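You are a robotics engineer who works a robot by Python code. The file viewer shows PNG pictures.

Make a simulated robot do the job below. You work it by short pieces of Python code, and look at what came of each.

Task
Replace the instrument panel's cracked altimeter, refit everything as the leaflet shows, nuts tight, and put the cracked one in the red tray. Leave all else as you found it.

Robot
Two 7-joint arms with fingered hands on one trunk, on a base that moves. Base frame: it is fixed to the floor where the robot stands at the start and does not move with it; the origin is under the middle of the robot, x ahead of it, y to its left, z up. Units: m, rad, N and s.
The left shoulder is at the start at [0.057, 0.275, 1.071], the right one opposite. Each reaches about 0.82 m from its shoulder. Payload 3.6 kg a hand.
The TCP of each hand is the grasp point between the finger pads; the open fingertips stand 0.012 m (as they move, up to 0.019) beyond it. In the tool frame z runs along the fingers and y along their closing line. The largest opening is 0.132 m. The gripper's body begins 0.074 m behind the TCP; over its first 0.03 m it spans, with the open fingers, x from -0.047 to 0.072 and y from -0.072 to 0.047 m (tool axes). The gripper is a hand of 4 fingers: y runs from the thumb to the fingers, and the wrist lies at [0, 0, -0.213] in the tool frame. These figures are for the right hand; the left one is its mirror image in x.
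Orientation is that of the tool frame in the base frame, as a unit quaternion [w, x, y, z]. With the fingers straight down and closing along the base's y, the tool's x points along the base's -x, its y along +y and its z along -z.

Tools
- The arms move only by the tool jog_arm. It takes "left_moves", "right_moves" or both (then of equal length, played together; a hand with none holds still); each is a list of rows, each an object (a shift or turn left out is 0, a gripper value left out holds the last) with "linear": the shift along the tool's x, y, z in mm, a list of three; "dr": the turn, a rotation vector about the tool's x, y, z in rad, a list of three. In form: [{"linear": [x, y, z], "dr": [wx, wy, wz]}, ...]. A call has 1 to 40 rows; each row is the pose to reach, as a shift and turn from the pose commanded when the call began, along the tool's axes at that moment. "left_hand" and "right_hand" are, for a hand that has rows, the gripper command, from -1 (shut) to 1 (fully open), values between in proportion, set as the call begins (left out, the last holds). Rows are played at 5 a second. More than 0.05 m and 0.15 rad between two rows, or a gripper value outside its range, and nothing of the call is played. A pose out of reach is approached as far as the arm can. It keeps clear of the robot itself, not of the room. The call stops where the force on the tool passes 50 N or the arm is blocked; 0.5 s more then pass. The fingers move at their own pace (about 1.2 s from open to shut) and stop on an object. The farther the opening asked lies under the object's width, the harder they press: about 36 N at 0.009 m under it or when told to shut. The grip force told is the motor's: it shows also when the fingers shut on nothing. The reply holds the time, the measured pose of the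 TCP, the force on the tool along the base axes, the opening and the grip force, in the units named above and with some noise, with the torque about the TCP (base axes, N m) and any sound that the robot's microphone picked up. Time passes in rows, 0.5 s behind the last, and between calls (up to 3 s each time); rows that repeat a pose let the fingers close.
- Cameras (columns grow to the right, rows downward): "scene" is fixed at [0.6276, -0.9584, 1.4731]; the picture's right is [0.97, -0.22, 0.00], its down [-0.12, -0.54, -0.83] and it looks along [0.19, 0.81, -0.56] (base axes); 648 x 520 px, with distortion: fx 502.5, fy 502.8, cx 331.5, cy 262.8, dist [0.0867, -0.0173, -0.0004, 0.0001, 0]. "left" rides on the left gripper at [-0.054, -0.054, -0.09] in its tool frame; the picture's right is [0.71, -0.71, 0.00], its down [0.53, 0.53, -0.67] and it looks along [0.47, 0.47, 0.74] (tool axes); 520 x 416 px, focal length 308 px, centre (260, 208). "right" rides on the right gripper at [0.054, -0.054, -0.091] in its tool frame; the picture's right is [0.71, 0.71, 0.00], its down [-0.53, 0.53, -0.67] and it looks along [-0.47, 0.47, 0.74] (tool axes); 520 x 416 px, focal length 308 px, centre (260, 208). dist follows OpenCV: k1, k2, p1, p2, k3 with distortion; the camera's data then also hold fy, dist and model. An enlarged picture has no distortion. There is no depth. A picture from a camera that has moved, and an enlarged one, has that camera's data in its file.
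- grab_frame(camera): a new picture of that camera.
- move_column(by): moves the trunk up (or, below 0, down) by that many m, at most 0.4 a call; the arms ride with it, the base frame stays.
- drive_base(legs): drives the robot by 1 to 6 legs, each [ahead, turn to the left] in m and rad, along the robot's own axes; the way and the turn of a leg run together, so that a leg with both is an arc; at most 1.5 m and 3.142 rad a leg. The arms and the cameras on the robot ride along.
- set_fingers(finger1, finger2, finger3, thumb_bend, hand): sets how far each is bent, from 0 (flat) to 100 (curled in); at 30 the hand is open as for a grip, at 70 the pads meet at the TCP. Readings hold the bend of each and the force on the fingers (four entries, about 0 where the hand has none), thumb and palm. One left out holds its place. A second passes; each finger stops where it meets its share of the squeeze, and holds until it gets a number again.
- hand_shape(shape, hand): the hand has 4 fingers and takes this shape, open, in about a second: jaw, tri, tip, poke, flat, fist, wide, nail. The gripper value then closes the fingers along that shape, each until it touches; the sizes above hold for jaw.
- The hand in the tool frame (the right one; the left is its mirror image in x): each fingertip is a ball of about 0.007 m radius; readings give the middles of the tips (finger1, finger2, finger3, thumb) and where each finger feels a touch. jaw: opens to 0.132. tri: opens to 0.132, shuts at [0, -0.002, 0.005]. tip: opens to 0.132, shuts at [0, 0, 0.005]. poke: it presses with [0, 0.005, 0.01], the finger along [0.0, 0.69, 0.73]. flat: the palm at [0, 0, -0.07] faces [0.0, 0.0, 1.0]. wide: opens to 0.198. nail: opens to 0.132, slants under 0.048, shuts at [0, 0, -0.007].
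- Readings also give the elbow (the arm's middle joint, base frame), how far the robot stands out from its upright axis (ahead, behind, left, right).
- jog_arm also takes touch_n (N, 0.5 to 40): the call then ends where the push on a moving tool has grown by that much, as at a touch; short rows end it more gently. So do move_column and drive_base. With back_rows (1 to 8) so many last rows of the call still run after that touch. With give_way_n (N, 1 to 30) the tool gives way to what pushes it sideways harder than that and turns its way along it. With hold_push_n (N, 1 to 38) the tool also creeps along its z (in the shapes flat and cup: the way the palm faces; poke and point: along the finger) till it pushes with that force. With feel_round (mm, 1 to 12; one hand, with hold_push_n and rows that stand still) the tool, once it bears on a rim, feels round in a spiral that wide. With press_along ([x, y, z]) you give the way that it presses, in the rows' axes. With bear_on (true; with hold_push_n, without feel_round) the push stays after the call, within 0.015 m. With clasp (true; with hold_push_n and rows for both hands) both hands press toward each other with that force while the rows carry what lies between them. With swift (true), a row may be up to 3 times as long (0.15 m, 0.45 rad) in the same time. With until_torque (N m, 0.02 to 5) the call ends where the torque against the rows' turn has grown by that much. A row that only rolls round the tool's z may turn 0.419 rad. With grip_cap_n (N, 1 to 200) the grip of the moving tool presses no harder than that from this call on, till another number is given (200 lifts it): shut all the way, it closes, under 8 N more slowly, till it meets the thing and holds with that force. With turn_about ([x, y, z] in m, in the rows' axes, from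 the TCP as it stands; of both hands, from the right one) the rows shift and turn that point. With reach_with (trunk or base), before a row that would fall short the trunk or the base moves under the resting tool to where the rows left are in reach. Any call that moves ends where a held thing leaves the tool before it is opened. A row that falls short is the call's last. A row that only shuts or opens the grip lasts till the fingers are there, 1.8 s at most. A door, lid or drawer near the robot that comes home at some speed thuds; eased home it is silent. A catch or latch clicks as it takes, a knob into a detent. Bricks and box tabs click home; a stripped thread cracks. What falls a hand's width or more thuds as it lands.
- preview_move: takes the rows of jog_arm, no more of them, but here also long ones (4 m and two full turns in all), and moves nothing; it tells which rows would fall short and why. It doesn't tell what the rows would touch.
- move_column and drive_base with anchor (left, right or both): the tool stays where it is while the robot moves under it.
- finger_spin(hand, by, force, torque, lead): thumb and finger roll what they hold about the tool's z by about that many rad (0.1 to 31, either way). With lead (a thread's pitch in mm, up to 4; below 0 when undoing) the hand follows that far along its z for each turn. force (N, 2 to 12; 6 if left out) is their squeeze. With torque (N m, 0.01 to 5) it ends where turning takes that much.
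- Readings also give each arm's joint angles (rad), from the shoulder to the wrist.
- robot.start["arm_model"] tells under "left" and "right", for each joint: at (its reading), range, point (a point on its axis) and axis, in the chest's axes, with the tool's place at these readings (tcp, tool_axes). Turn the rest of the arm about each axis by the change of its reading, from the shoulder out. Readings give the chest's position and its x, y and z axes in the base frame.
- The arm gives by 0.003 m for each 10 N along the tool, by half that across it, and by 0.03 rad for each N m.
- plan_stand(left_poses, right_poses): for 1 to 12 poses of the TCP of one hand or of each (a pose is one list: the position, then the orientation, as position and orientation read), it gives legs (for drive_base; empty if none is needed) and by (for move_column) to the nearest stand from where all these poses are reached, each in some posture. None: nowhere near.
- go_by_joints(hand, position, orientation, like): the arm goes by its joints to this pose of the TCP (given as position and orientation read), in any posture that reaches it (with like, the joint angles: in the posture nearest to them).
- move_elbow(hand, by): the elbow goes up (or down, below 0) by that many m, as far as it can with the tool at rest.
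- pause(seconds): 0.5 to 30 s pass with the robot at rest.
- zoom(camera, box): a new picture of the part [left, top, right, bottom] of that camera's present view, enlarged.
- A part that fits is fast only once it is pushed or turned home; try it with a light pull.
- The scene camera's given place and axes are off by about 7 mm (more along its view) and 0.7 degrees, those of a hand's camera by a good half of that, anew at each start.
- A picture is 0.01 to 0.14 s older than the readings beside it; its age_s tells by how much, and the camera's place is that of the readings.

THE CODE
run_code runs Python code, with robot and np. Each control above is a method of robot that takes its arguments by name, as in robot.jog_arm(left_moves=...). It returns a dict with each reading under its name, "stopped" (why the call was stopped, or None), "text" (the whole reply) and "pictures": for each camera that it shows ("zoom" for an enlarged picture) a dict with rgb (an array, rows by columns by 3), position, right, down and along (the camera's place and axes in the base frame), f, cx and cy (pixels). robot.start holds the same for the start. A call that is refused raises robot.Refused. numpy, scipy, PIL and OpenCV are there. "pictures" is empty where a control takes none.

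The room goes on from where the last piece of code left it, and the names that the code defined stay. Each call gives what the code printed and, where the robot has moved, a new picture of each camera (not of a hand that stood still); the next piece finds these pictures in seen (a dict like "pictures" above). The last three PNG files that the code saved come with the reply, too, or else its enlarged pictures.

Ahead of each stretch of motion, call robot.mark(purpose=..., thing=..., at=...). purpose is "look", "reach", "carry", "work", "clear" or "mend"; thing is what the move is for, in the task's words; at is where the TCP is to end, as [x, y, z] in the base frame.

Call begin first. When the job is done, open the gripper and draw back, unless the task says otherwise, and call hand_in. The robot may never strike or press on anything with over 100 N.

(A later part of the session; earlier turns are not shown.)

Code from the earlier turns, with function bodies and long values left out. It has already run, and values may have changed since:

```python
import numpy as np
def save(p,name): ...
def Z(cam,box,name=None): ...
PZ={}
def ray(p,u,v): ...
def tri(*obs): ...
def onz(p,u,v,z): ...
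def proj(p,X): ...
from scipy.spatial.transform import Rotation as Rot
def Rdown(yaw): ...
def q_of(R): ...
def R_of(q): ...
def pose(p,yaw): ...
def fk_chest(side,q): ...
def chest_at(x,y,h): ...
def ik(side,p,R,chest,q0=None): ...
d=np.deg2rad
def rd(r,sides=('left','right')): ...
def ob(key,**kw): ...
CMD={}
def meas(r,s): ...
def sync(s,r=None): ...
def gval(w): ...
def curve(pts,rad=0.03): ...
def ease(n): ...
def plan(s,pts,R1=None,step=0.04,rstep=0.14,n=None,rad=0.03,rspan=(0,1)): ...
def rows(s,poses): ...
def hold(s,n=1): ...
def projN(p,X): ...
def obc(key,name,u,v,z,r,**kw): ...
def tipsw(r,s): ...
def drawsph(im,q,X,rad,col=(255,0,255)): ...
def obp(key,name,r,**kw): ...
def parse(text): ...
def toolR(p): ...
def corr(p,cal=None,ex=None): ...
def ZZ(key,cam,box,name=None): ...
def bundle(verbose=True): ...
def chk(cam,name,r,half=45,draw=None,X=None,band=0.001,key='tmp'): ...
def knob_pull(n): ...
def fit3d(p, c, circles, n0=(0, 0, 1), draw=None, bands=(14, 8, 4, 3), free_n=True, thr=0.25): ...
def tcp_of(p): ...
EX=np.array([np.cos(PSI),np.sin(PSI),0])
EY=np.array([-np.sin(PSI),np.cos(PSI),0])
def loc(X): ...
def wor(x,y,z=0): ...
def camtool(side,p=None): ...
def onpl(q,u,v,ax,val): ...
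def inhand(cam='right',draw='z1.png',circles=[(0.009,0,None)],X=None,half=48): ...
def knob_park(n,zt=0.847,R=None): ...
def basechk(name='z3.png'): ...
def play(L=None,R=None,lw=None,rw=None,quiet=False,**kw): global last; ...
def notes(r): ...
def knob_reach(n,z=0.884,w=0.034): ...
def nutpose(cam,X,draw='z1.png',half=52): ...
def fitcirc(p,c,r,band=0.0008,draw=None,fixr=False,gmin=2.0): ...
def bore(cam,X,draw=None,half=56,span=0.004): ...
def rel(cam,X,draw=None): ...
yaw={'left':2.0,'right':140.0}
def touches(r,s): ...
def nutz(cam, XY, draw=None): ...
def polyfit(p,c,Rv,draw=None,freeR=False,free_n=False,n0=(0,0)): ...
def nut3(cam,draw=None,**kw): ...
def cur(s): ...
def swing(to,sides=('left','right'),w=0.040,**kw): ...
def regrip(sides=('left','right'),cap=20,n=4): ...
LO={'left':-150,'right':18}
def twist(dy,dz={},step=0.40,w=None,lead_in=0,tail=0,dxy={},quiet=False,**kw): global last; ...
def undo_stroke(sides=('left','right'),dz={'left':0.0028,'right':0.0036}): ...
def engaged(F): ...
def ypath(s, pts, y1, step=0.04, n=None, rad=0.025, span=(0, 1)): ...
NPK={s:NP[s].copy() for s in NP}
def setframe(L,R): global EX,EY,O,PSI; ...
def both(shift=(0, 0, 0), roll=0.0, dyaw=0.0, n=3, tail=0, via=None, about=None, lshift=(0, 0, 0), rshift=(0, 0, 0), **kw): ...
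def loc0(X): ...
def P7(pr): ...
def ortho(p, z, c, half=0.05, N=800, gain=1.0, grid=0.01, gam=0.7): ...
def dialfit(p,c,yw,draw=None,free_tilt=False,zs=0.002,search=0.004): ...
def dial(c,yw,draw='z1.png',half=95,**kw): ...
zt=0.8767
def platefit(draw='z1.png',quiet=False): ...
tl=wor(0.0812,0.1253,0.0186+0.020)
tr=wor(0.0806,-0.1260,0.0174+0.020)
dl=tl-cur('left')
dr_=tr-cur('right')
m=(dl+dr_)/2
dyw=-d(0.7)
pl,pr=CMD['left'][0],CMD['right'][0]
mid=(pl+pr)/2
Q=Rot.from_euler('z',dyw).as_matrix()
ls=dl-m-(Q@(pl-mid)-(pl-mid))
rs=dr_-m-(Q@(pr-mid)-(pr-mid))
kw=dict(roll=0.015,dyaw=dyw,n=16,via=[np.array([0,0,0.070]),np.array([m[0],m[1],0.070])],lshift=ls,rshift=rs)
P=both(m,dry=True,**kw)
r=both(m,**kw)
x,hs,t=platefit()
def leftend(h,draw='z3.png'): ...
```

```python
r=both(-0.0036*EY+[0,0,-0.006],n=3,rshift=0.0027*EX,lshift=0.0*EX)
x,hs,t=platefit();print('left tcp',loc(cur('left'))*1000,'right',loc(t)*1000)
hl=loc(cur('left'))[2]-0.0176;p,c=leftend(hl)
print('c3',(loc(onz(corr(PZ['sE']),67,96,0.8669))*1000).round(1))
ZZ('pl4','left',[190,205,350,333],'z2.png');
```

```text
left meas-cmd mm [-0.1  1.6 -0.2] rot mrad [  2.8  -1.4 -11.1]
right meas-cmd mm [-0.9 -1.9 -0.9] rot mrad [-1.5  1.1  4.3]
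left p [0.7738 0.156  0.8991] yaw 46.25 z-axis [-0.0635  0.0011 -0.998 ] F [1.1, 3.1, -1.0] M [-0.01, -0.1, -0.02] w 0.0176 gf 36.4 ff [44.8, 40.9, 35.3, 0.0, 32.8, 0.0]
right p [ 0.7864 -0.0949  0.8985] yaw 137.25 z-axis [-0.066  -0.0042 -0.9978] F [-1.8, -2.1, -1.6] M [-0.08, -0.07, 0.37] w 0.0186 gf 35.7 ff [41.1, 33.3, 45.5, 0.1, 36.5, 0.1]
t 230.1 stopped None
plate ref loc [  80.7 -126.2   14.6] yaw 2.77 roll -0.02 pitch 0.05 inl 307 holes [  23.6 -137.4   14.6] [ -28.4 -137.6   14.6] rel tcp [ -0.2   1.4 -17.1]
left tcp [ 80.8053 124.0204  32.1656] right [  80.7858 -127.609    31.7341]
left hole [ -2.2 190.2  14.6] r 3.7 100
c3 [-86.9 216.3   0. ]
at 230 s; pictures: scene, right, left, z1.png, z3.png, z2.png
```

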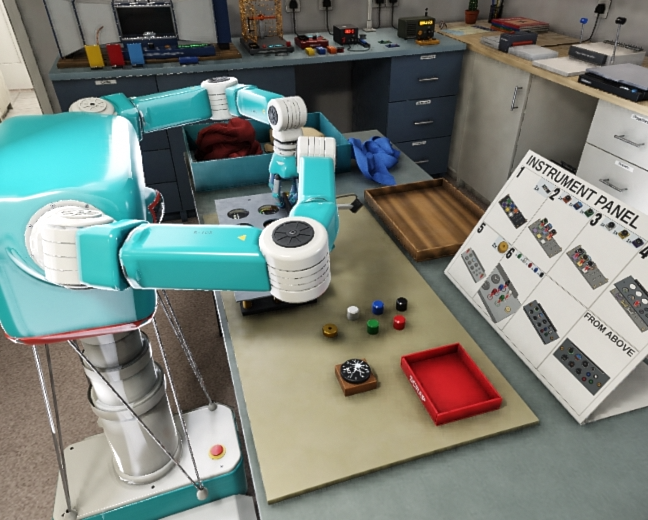

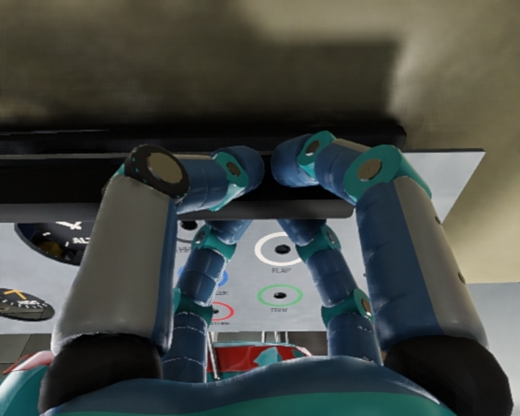

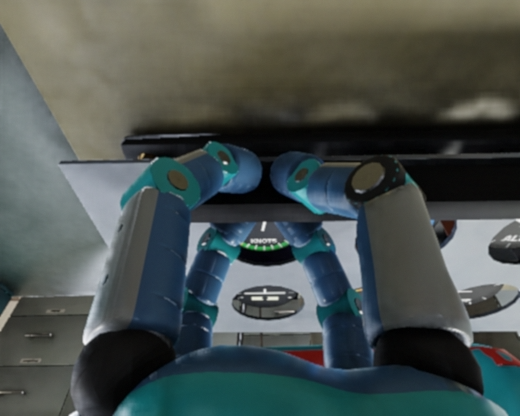

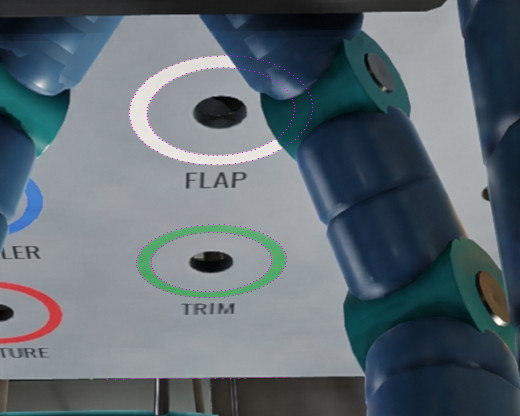

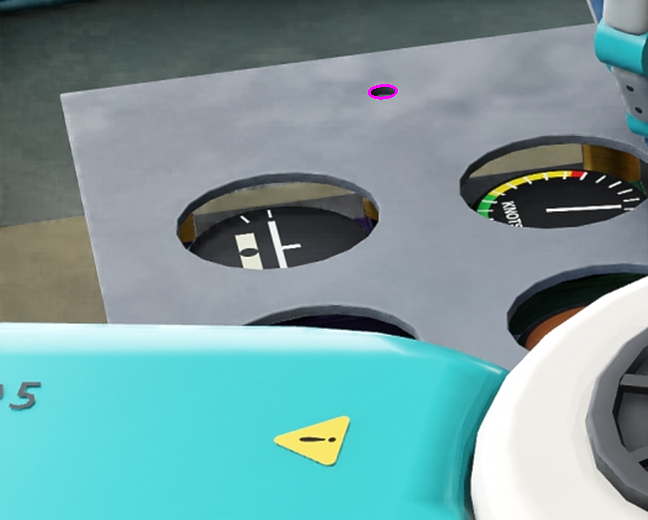

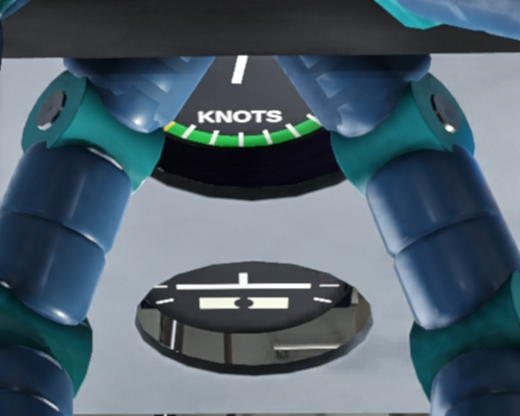

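```python
PL=[];PR=[]
for a,z in((1,0.0005),(1,0.003),(1,0.006),(1,0.009),(1,0.012),(1,0.0145),(1,0.017)):
    PL.append((CMD['left'][0]+0.0014*a*EY-0.0003*a*EX-[0,0,z],CMD['left'][1]));PR.append((CMD['right'][0]+0.0014*a*EY-0.0003*a*EX-[0,0,z],CMD['right'][1]))
r=play(L=PL,R=PR,touch_n=4)
x,hs,t=platefit();print('left tcp',loc(cur('left'))*1000,'right',loc(t)*1000)
ZZ('pl5','left',[190,205,350,333],'z2.png');ZZ('s13','scene',[205,185,345,325],'z3.png');
```

```text
left meas-cmd mm [0.  2.7 9.9] rot mrad [-1.6 -1.1 -6.5]
right meas-cmd mm [-0.3 -1.5 10.5] rot mrad [-1.5  1.1  6.2]
left p [0.7736 0.1585 0.8922] yaw 46.50 z-axis [-0.0638 -0.0035 -0.998 ] F [0.9, 1.7, -1.6] M [-0.02, -0.13, -0.24] w 0.0175 gf 36.4 ff [50.6, 40.4, 40.6, 0.0, 31.2, 0.0]
right p [ 0.7867 -0.0932  0.8929] yaw 137.35 z-axis [-0.066  -0.0042 -0.9978] F [-3.2, -1.2, -3.3] M [-0.13, -0.01, 0.28] w 0.019 gf 35.7 ff [40.8, 36.2, 44.1, 0.1, 36.6, 0.0]
t 231.6 stopped stopped in row 5 (right hand): the force on the tool changed by as much as was asked; the commanded pose now lies on the row's line, as far along as the tool got
plate ref loc [  80.9 -124.3    8.8] yaw 2.72 roll 0.25 pitch -0.21 inl 306 holes [  23.8 -135.5    9.1] [ -28.2 -135.5    9.3] rel tcp [ -0.6   1.4 -17.5]
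left tcp [ 80.1827 126.5704  25.6517] right [  81.3756 -125.6869   26.2524]
at 232 s; pictures: scene, right, left, z1.png, z2.png, z3.png
```

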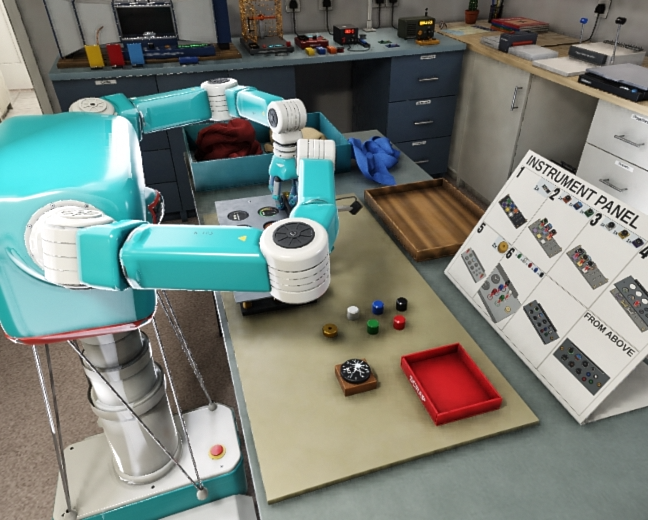

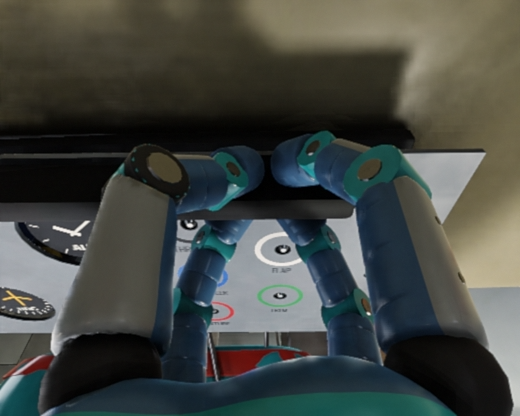

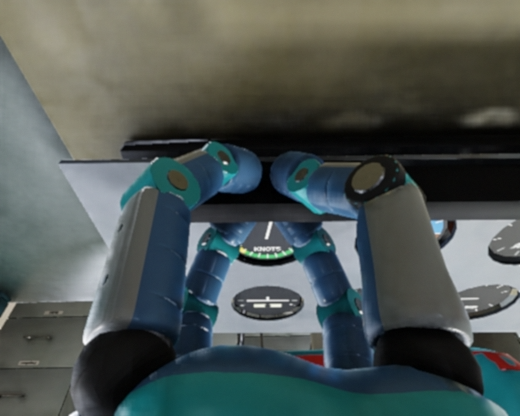

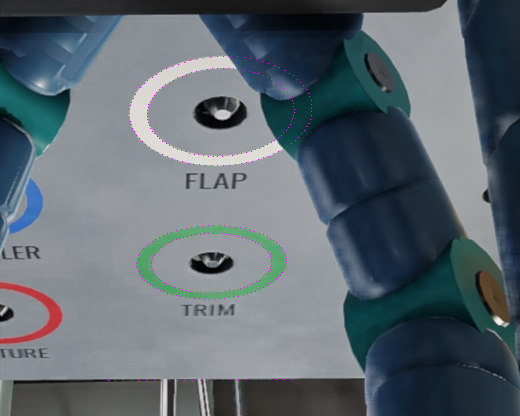

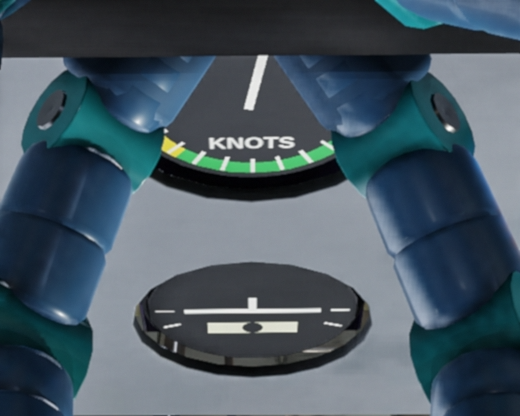

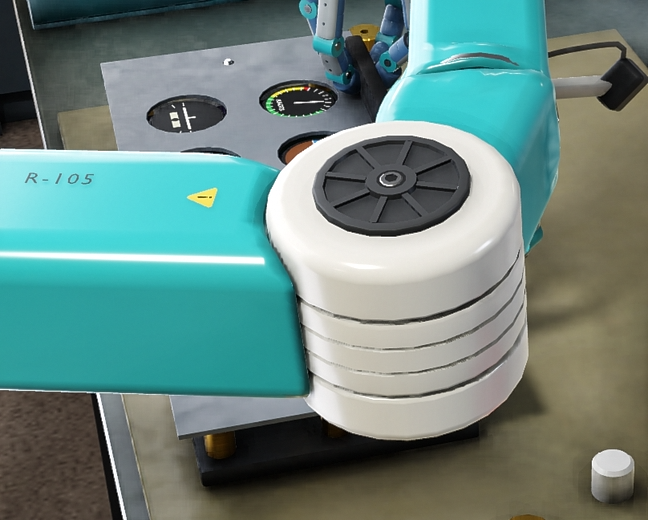

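```python
PL=[];PR=[]
for z in(0.001,0.0035,0.006,0.0085,0.0105,0.012):
    PL.append((CMD['left'][0]-[0,0,z],CMD['left'][1]));PR.append((CMD['right'][0]-0.0007*EX-[0,0,z],CMD['right'][1]))
r=play(L=PL,R=PR,touch_n=6)
x,hs,t=platefit();print('left tcp',loc(cur('left'))*1000,'right',loc(t)*1000)
ZZ('pl5','left',[190,205,350,333],'z2.png');ZZ('s13','scene',[205,185,345,325],'z3.png');
```

```text
left meas-cmd mm [0.2 3.4 3.6] rot mrad [ 2.   0.4 -9.3]
right meas-cmd mm [-0.5 -2.3  3. ] rot mrad [-0.4 -1.4  3.6]
left p [0.7738 0.1592 0.8838] yaw 46.35 z-axis [-0.0653  0.0003 -0.9979] F [0.2, -0.8, -0.6] M [0.04, -0.12, -0.28] w 0.0175 gf 36.2 ff [51.5, 41.3, 40.6, 0.0, 30.3, 0.1]
right p [ 0.7858 -0.094   0.8839] yaw 137.20 z-axis [-0.0635 -0.003  -0.998 ] F [-0.6, 0.8, -1.0] M [0.02, -0.03, 0.28] w 0.0189 gf 35.9 ff [40.9, 35.9, 43.1, 0.1, 38.1, 0.1]
t 233.5 stopped stopped in row 6 (left hand): the force on the tool changed by as much as was asked; the commanded pose now lies on the row's line, as far along as the tool got
plate ref loc [  80.3 -125.4   -0.4] yaw 2.64 roll 0.12 pitch 0.06 inl 286 holes [  23.2 -136.5   -0.3] [ -28.8 -136.5   -0.2] rel tcp [ -0.3   1.4 -17.2]
left tcp [ 80.5389 126.279   17.3978] right [  80.6007 -126.9037   16.8251]
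at 234 s; pictures: scene, right, left, z1.png, z2.png, z3.png
```

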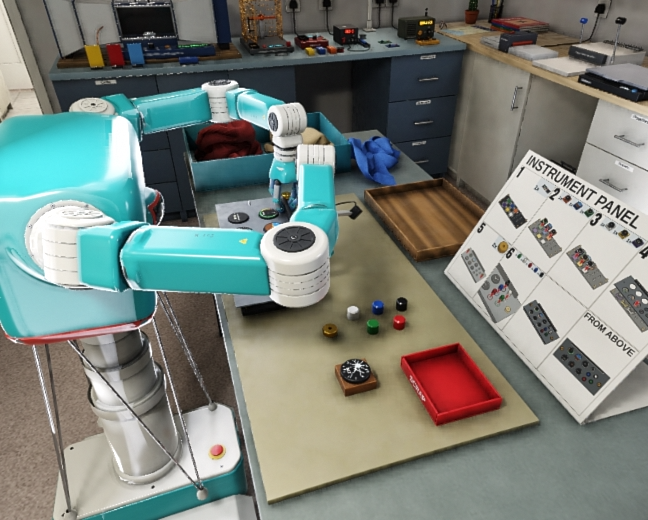

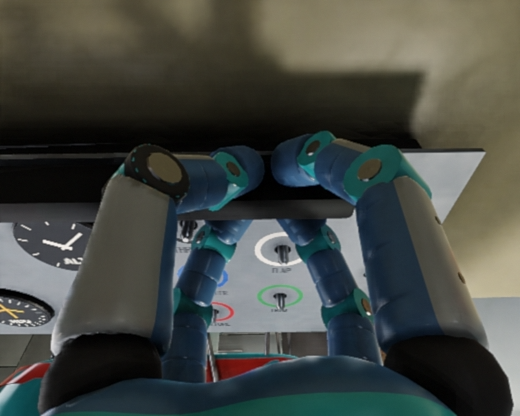

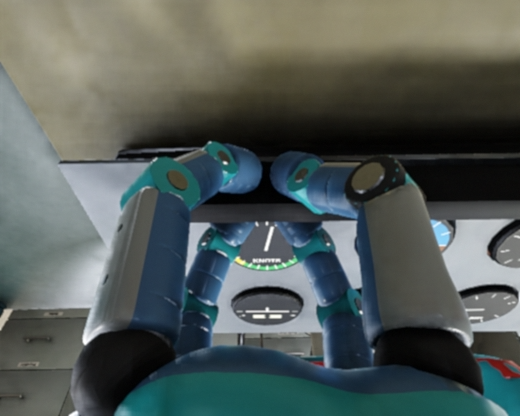

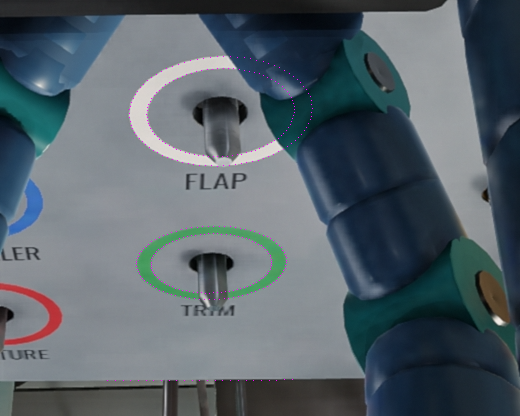

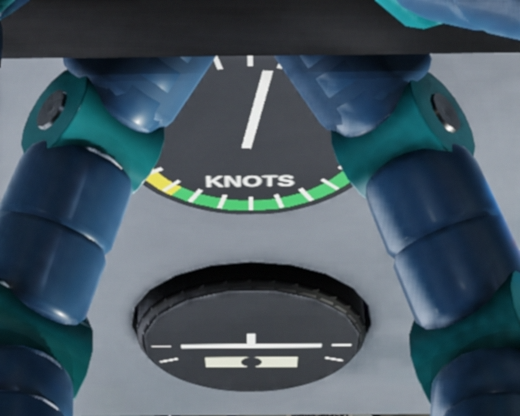

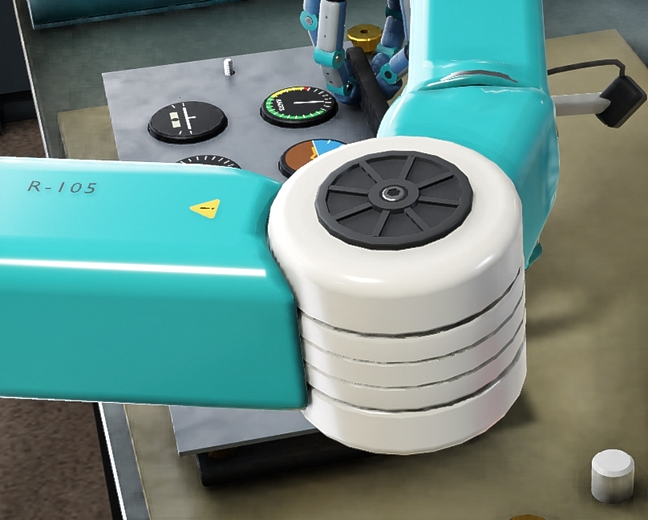

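```python
robot.mark(purpose='reach',thing='both nuts',at=[float(NPK['right'][0]),float(NPK['right'][1]),0.848])
pl,pr=CMD['left'][0],CMD['right'][0]
el=pl-cur('left');er=pr-cur('right');el[2]=0;er[2]=0;print(el,er)
yaw['left']=float(np.degrees(np.arctan2(-CMD['left'][1][0,1],CMD['left'][1][1,1])));yaw['right']=float(np.degrees(np.arctan2(-CMD['right'][1][0,1],CMD['right'][1][1,1])))
tl=NPK['left']+[0.0015,0,0.004];tr=NPK['right']+[0,0.001,0.005]
PR=hold('right',2)+ypath('right',[(pr[0],pr[1],0.928),(tr[0],tr[1],0.928),tr],230,span=(0.15,0.9))
PL=hold('left',2)+ypath('left',[(pl[0],pl[1],0.928),(tl[0],tl[1],0.928),tl],50,n=len(PR)-2)
r=play(L=PL,R=PR,lw=0.042,rw=0.042);yaw.update(left=50,right=230)
NP={s:NPK[s].copy() for s in NPK}
nut3('left','z1.png');nut3('right','z2.png');
ZZ('s14','scene',[205,190,330,320],'z3.png');
```

```text
[-0.0001  0.0008  0.    ] [0.0006 0.0028 0.    ]
left meas-cmd mm [ 0.4 -2.4  1.1] rot mrad [-2.7  1.  -0.9]
right meas-cmd mm [ 0.9 -2.  -0.8] rot mrad [-3.6 -1.7  1. ]
left p [0.799  0.3204 0.8425] yaw 49.95 z-axis [-0.001  -0.0027 -1.    ] F [-0.1, 1.2, -0.1] M [0.01, 0.0, -0.05] w 0.0415 gf 0.0 ff [0.1, 0.0, 0.0, 0.1, 0.1, 0.1]
right p [ 0.7856 -0.2673  0.853 ] yaw -129.95 z-axis [ 0.0017 -0.0036 -1.    ] F [0.5, 0.0, 0.1] M [-0.01, 0.03, 0.02] w 0.0436 gf 0.1 ff [0.1, 0.0, 0.0, 0.0, 0.0, 0.0]
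t 238.6 stopped None
left nut top [0.798  0.3225 0.8382] phase 25.9 n [-0. -0.] inl 120 103 rel tcp mm [-0.7  1.6 -4.3]
right nut top [ 0.7839 -0.2679  0.8477] phase 13.4 n [0. 0.] inl 120 102 rel tcp mm [-1.5 -0.4 -5.5]
at 239 s; pictures: scene, right, left, z1.png, z2.png, z3.png
```

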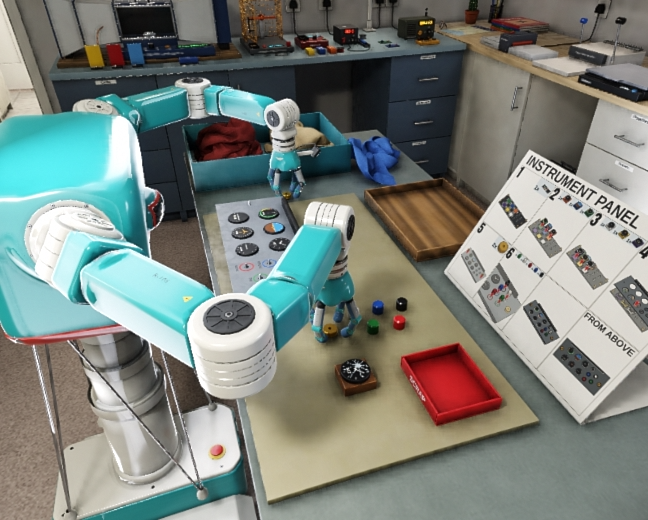

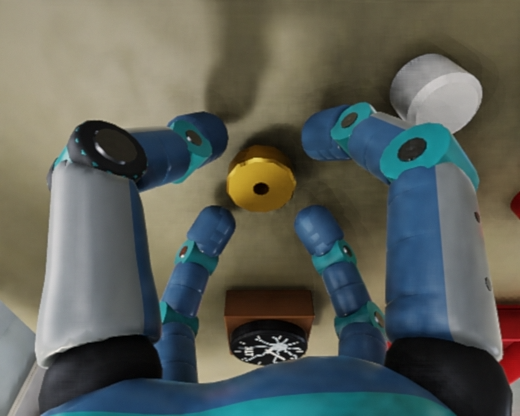

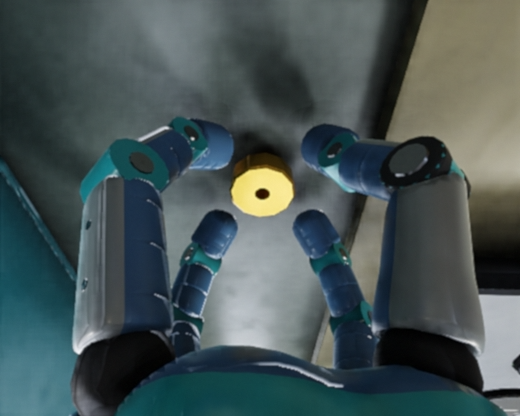

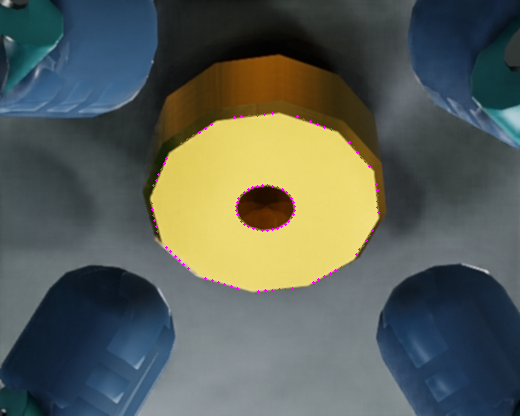

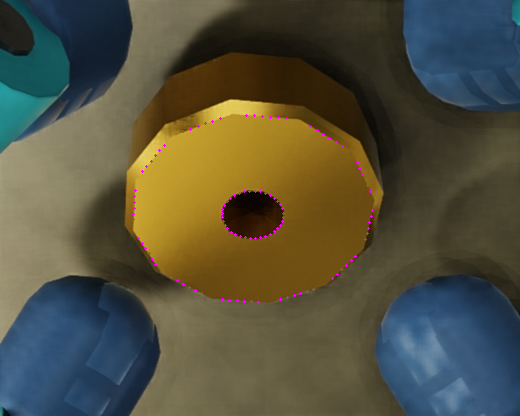

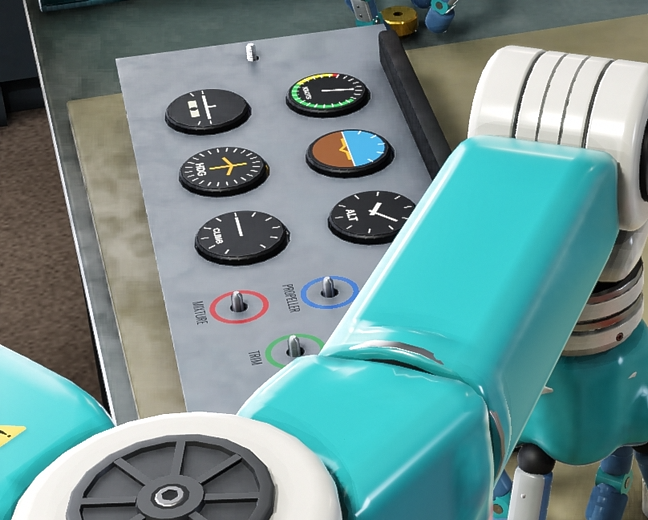

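```python
dl=np.array([-0.0007,0.0016,-0.0050]);dr_=np.array([-0.0015,-0.0003,-0.0053])
r=play(L=plan('left',[CMD['left'][0]+dl],n=2),R=plan('right',[CMD['right'][0]+dr_],n=2),quiet=True)
nut3('left');nut3('right')
r=play(L=hold('left',4),R=hold('right',4),lw=0,rw=0,grip_cap_n=20);touches(r,'left');touches(r,'right')
xl,tl_=nut3('left','z1.png',free_n=True);xr,tr_=nut3('right','z2.png',free_n=True)
print('left stud by scene',(loc(onz(corr(PZ['s14']),251,45,0.8784))*1000).round(1),(loc(onz(corr(PZ['sE']),287,72,0.8784))*1000).round(1))
```

```text
left nut top [0.7974 0.3232 0.8368] phase 28.5 n [-0.  0.] inl 120 102 rel tcp mm [-0.8  0.9  0.7]
right nut top [ 0.7847 -0.2674  0.8471] phase 13.9 n [0. 0.] inl 120 105 rel tcp mm [ 1.3  0.6 -0.5]
left meas-cmd mm [-0.6 -2.  -0.8] rot mrad [-2.7  1.  -0.9]
right meas-cmd mm [ 0.7 -2.1 -1.1] rot mrad [-3.6 -1.7 -1.7]
left p [0.7973 0.3224 0.8356] yaw 49.95 z-axis [-0.001  -0.0027 -1.    ] F [0.7, 0.3, 0.7] M [0.0, 0.03, -0.01] w 0.0232 gf 14.0 ff [13.1, 13.1, 12.9, 0.0, 12.5, 0.1]
right p [ 0.7839 -0.2677  0.8474] yaw -130.10 z-axis [ 0.0017 -0.0036 -1.    ] F [0.1, 0.4, -0.3] M [-0.01, 0.02, -0.03] w 0.0236 gf 19.9 ff [19.2, 17.0, 18.7, 0.0, 17.1, 0.1]
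t 241.5 stopped None
left touch [[-0.0139, -0.0001, 0.0057], [0.0006, 0.0139, 0.0054], [0.0134, -0.0006, 0.0049], [0.0002, -0.013, 0.0048]] tips [[-0.017, -0.0002, 0.0045], [-0.0004, 0.017, 0.0047], [0.0165, 0.0003, 0.0045], [-0.0004, -0.0175, 0.0058]]
right touch [[0.0131, 0.0001, 0.0048], [0.0002, 0.0152, 0.0029], [-0.0144, 0.0002, 0.0045], [-0.0001, -0.0126, 0.0044]] tips [[0.017, 0.0003, 0.0048], [0.0, 0.0185, 0.0037], [-0.0175, 0.0006, 0.0057], [0.0001, -0.0165, 0.0039]]
left nut top [0.7988 0.3229 0.8376] phase 2.3 n [ 0.0087 -0.001 ] inl 120 108 rel tcp mm [0.7 0.3 1.6]
right nut top [ 0.7846 -0.268   0.8476] phase 9.3 n [0.0191 0.0096] inl 120 105 rel tcp mm [ 1.1  0.  -0. ]
left stud by scene [ -2.8 188.7  11.5] [ -2.5 189.8  11.5]
at 242 s; pictures: scene, right, left, z1.png, z2.png
```

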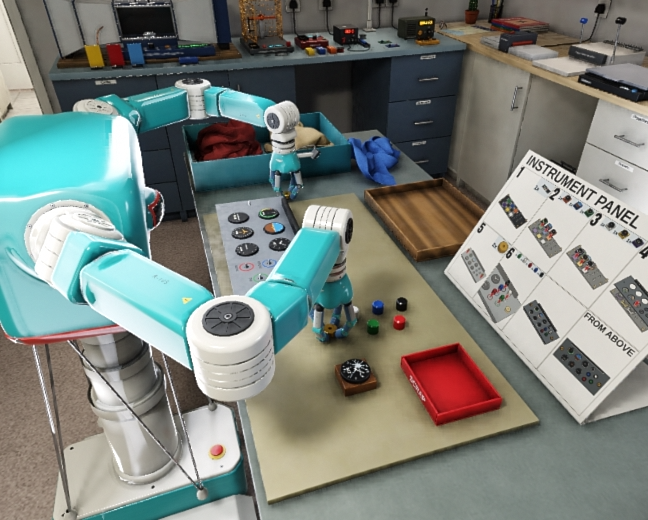

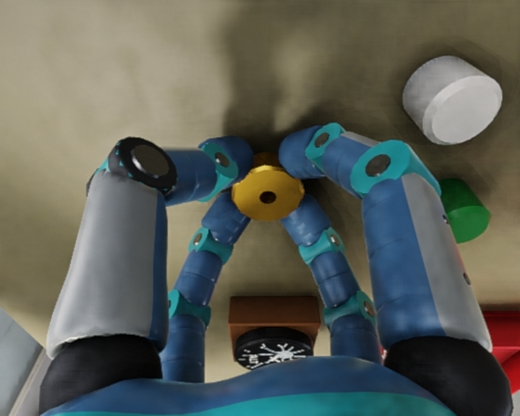

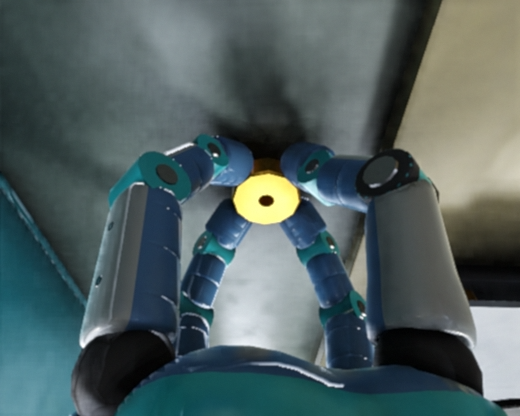

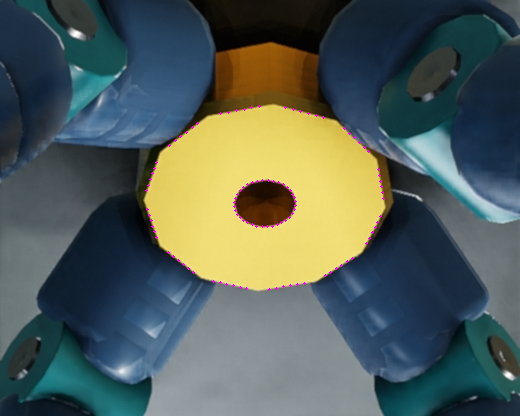

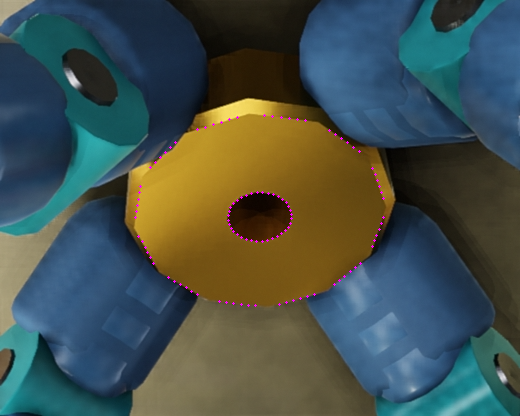

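```python
STUD={'left':wor(-0.0026,0.1895)[:2],'right':wor(-0.0026,-0.1908)[:2]}
robot.mark(purpose='carry',thing='both nuts',at=[float(STUD['right'][0]),float(STUD['right'][1]),0.888])
pl,pr=CMD['left'][0],CMD['right'][0]
tl=np.r_[STUD['left'],0.902]+[0,0.0005,0];tr=np.r_[STUD['right'],0.904]+[0,0.001,0]
PL=ypath('left',[(pl[0],pl[1],0.925),(tl[0],tl[1],0.925),tl],175,span=(0.1,1));PR=ypath('right',[(pr[0],pr[1],0.925),(tr[0],tr[1],0.925),tr],343,n=len(PL),span=(0.05,1))
r=play(L=PL,R=PR);yaw.update(left=175,right=343)
for s in NP:NP[s]=cur(s)+[0,0,0.001]
xl,tl_=nut3('left',free_n=True);xr,tr_=nut3('right',free_n=True)
ZZ('nl','left',[228,118,308,182],'z1.png');ZZ('nr','right',[226,112,306,176],'z2.png');
```

```text
left meas-cmd mm [-0. -1.  0.] rot mrad [-1.9  2.1  5.2]
right meas-cmd mm [ 0.7 -1.3 -1.8] rot mrad [ 3.7 -2.6  3.6]
left p [0.6879 0.2172 0.902 ] yaw 175.30 z-axis [-0.0021 -0.0019 -1.    ] F [0.2, 0.2, -0.8] M [0.06, 0.03, -0.04] w 0.0238 gf 14.0 ff [12.9, 13.3, 13.0, 0.0, 13.4, 0.1]
right p [ 0.7062 -0.1625  0.9022] yaw -16.79 z-axis [ 0.0026  0.0037 -1.    ] F [0.4, -0.1, -0.9] M [-0.01, 0.02, 0.0] w 0.0238 gf 20.4 ff [19.2, 17.8, 19.1, 0.0, 17.6, 0.1]
t 245.8 stopped None
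left nut top [0.6876 0.2171 0.9036] phase 7.7 n [ 0.016  -0.0178] inl 120 104 rel tcp mm [-0.5  0.1  1.4]
right nut top [ 0.7058 -0.1616  0.9022] phase 2.9 n [-0.0193  0.0144] inl 120 102 rel tcp mm [-0.4  1.  -0.2]
at 246 s; pictures: scene, right, left, z1.png, z2.png
```

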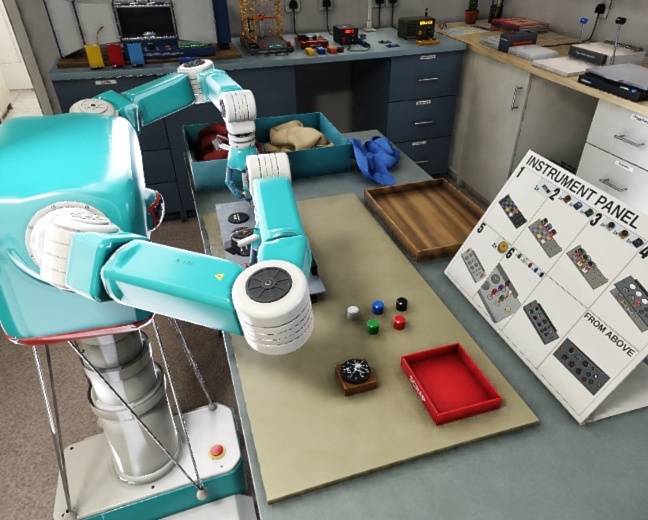

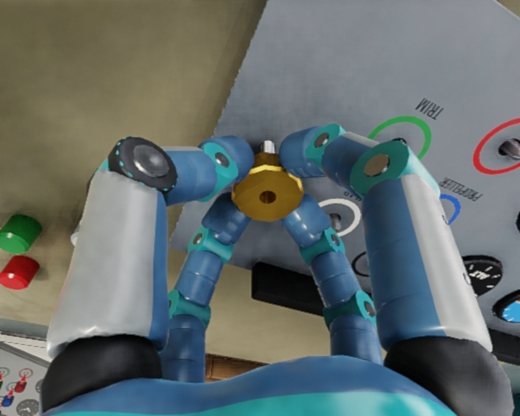

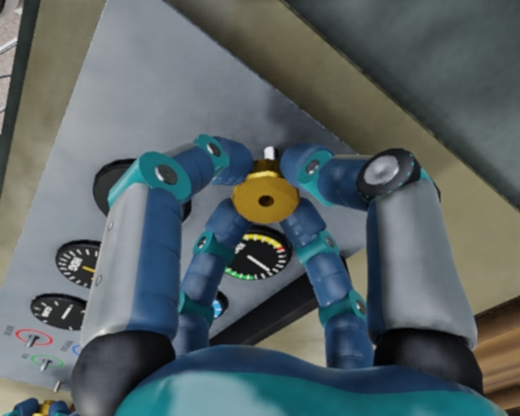

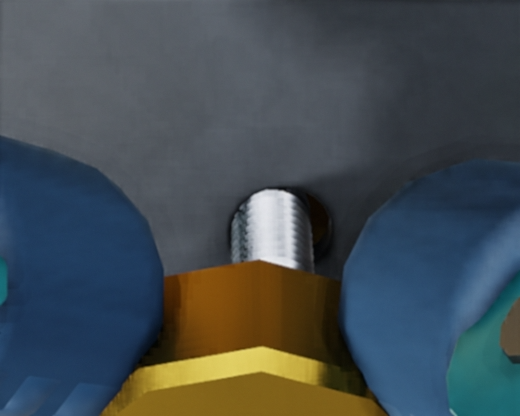

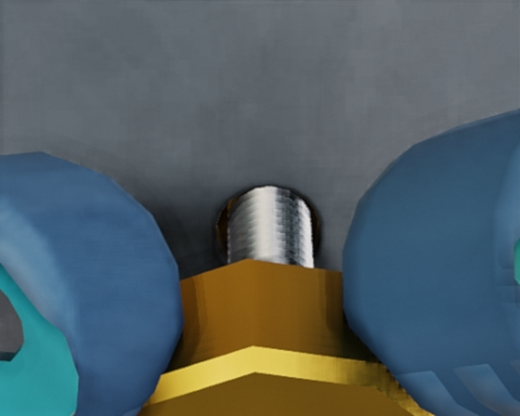

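```python
sl=onz(corr(PZ['nl']),272,228,0.8669);sr=onz(corr(PZ['nr']),270,227,0.8669)
bl=xl[:3]-0.0167*np.r_[xl[5:],1];br=xr[:3]-0.0167*np.r_[xr[5:],1]
print(sl,bl,(sl-bl)*1000);print(sr,br,(sr-br)*1000)
def lower(s,dxy,zs,tn=3):
    p0,R0=CMD[s];P=[(p0+np.r_[dxy,-z],R0) for z in zs]
    r=play(L=P if s=='left' else None,R=P if s=='right' else None,touch_n=tn)
    NP[s]=cur(s)+[0,0,0.001];return nut3(s,'z1.png' if s=='left' else 'z2.png',free_n=True)
lower('left',(sl-bl)[:2],(0.002,0.005,0.008,0.011,0.014,0.017,0.019))
lower('right',(sr-br)[:2],(0.002,0.005,0.008,0.011,0.014,0.017,0.019));
```

```text
[0.6897 0.2185 0.8669] [0.6873 0.2174 0.8869] [  2.3861   1.1243 -20.0253]
[ 0.705  -0.1614  0.8669] [ 0.7061 -0.1619  0.8855] [ -1.1573   0.4484 -18.6398]
left meas-cmd mm [ 2.3 -2.5  9.1] rot mrad [-1.9  2.1  3.2]
left p [0.6926 0.2169 0.8921] yaw 175.19 z-axis [-0.0021 -0.0019 -1.    ] F [-1.0, 0.3, 0.3] M [0.0, 0.0, -0.01] w 0.0239 gf 15.9 ff [15.4, 14.5, 15.0, 0.1, 15.2, 0.1]
t 247.3 stopped stopped in row 5 (left hand): the force on the tool changed by as much as was asked; the commanded pose now lies on the row's line, as far along as the tool got
left nut top [0.692  0.2169 0.894 ] phase 7.7 n [ 0.0236 -0.0244] inl 120 104 rel tcp mm [-0.3  0.   1.6]
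right meas-cmd mm [ 0.7 -1.1  1.3] rot mrad [ 1.7 -2.3 -2.4]
right p [ 0.7051 -0.1618  0.8863] yaw -17.14 z-axis [ 0.0023  0.0017 -1.    ] F [0.6, -0.3, 0.9] M [0.02, 0.06, -0.01] w 0.0237 gf 19.9 ff [19.7, 18.2, 19.3, 0.0, 17.9, 0.0]
t 249.3 stopped stopped in row 7 (right hand): the force on the tool changed by as much as was asked; the commanded pose now lies on the row's line, as far along as the tool got
right nut top [ 0.7047 -0.161   0.8867] phase 2.4 n [-0.0022  0.0039] inl 120 103 rel tcp mm [-0.3  0.7  0.1]
at 249 s; pictures: scene, right, left, z1.png, z2.png
```

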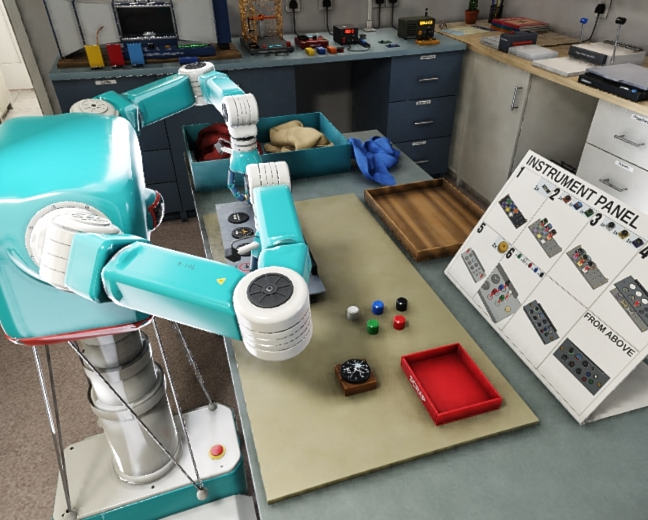

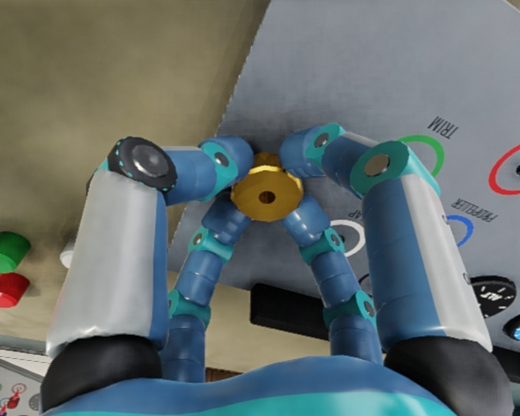

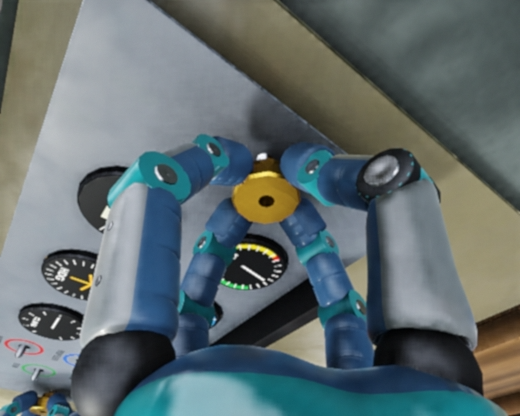

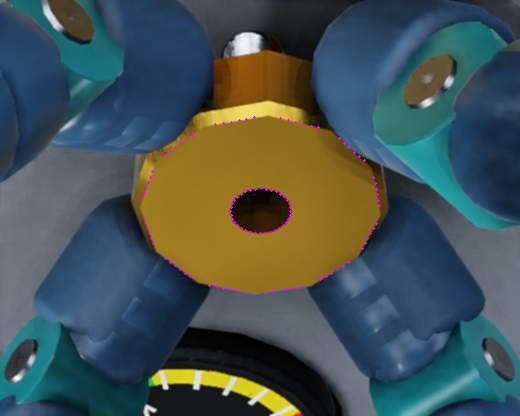

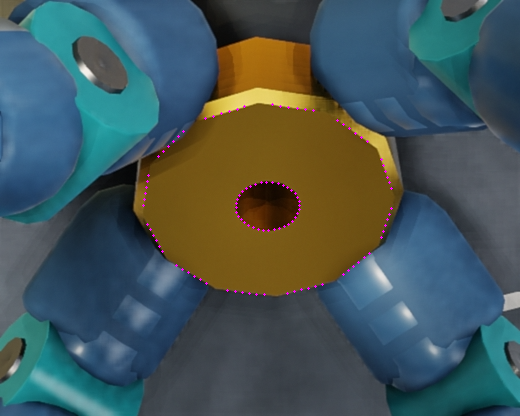

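```python
def studoff(s,key,draw):
    p=ZZ(key,s,[228,122,308,186],draw);return p
p=studoff('left','nl2','z3.png')
robot.mark(purpose='mend',thing='left nut',at=[0.689,0.2183,0.888])
p0,R0=CMD['left']
r=play(L=[(p0+[-0.0013,0.0005,0.0008],R0),(p0+[-0.0026,0.001,0.0008],R0)])
NP['left']=cur('left')+[0,0,0.0015];xl,t=nut3('left',free_n=True);p=studoff('left','nl3','z1.png')
```

```text
left meas-cmd mm [-1.9  1.2 -0.1] rot mrad [0. 0. 0.]
left p [0.6881 0.2191 0.8928] yaw 175.19 z-axis [-0.0021 -0.0019 -1.    ] F [0.5, -0.2, -1.2] M [-0.04, 0.01, 0.01] w 0.0232 gf 13.9 ff [13.6, 13.2, 13.6, 0.0, 12.9, 0.0]
t 250.2 stopped None
left nut top [0.6881 0.2186 0.8945] phase 7.5 n [ 0.0214 -0.0142] inl 120 103 rel tcp mm [-0.4  0.2  1.5]
at 250 s; pictures: scene, z3.png, z1.png
```

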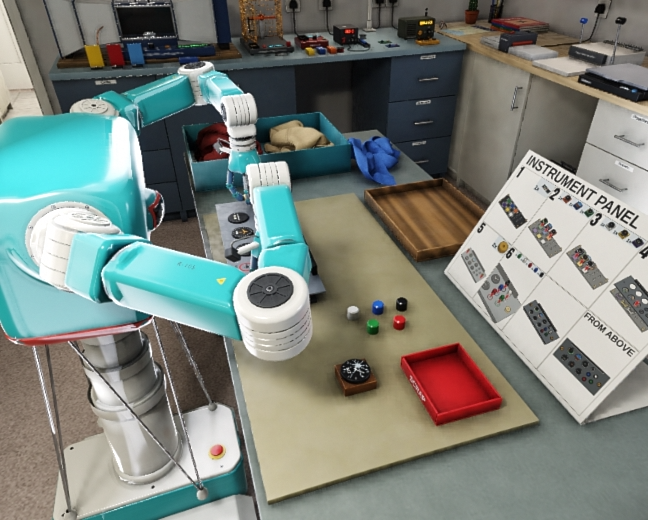

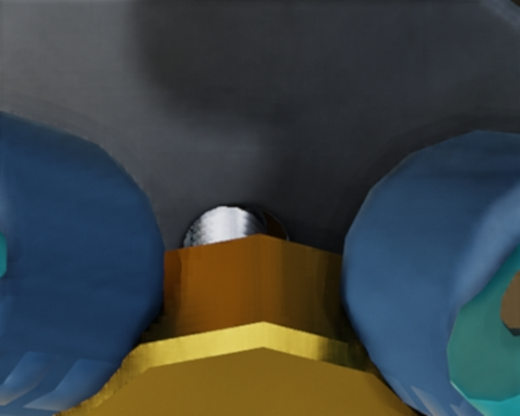

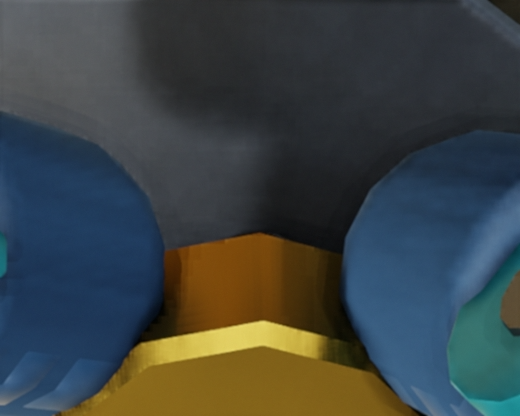

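```python
print(onz(corr(PZ['nl2']),229,248,0.8669))
robot.mark(purpose='carry',thing='left nut',at=[0.689,0.2183,0.887])
xl,t=lower('left',np.array([0.0002,-0.0001]),(0.001,0.003,0.005,0.007,0.009,0.011))
```

```text
[0.69   0.2179 0.8669]
left meas-cmd mm [-2.6  0.4  4.9] rot mrad [-0.1 -2.   0. ]
left p [0.6876 0.2182 0.8868] yaw 175.19 z-axis [-0.0001 -0.002  -1.    ] F [0.1, -0.2, -0.2] M [-0.01, -0.01, -0.04] w 0.0236 gf 16.8 ff [15.1, 15.4, 17.1, 0.0, 15.1, 0.1]
t 251.9 stopped stopped in row 6 (left hand): the force on the tool changed by as much as was asked; the commanded pose now lies on the row's line, as far along as the tool got
left nut top [0.6879 0.2187 0.8888] phase 7.6 n [-0.0013 -0.0049] inl 120 104 rel tcp mm [-0.7  0.3  1.6]
at 252 s; pictures: scene, left, z1.png
```

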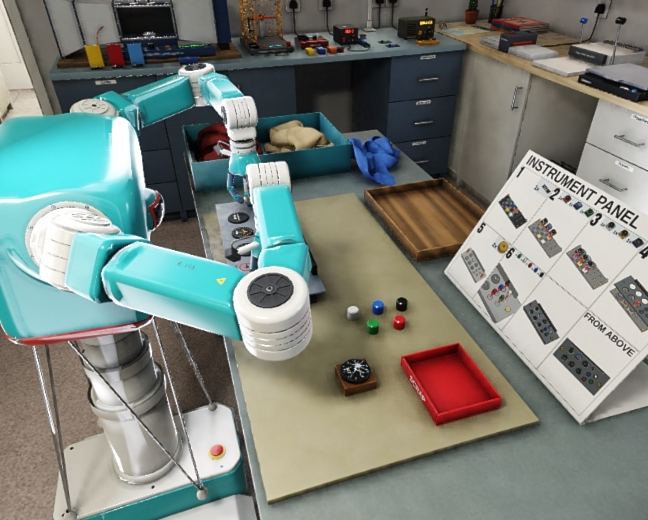

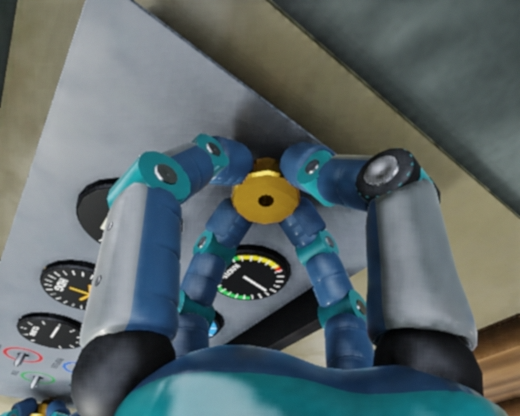

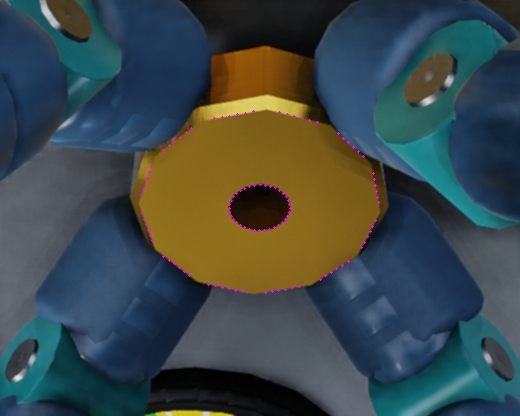

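```python
robot.mark(purpose='work',thing='both nuts',at=[0.7047,-0.161,0.882])
TURNS={'left':0,'right':0}
def do_stroke(sides=('left','right'),dz=-0.0018,tq=0.2,step=0.40,amount=None,**kw):
    y0=dict(yaw)
    r=twist({s:(LO[s]-yaw[s] if amount is None else -amount) for s in sides},dz={s:dz for s in sides},quiet=True,until_torque=tq,step=step,**kw)
    for s in sides:
        TURNS[s]+=(y0[s]-yaw[s])/360;print(s,'turns %.2f'%TURNS[s],'F',r[s+'_wrist_force'],'M',r[s+'_wrist_torque'],'tcp',r[s+'_position']);nut3(s,'z1.png' if s=='left' else 'z2.png')
    return r
r=do_stroke(dz=-0.0025)
```

```text
left turns 0.90 F [1.4, 2.6, 4.6] M [0.04, -0.04, -0.01] tcp [0.6877, 0.2178, 0.8854]
left nut top [0.6878 0.2178 0.8883] phase 11.2 n [ 0. -0.] inl 120 103 rel tcp mm [-1.1 -0.   2.7]
right turns 0.90 F [1.0, 1.4, 1.6] M [-0.03, 0.01, 0.04] tcp [0.7058, -0.1617, 0.8859]
right nut top [ 0.7046 -0.1609  0.8861] phase 7.1 n [-0. -0.] inl 120 98 rel tcp mm [-0.5  0.1  0.3]
at 256 s; pictures: scene, right, left, z1.png, z2.png
```

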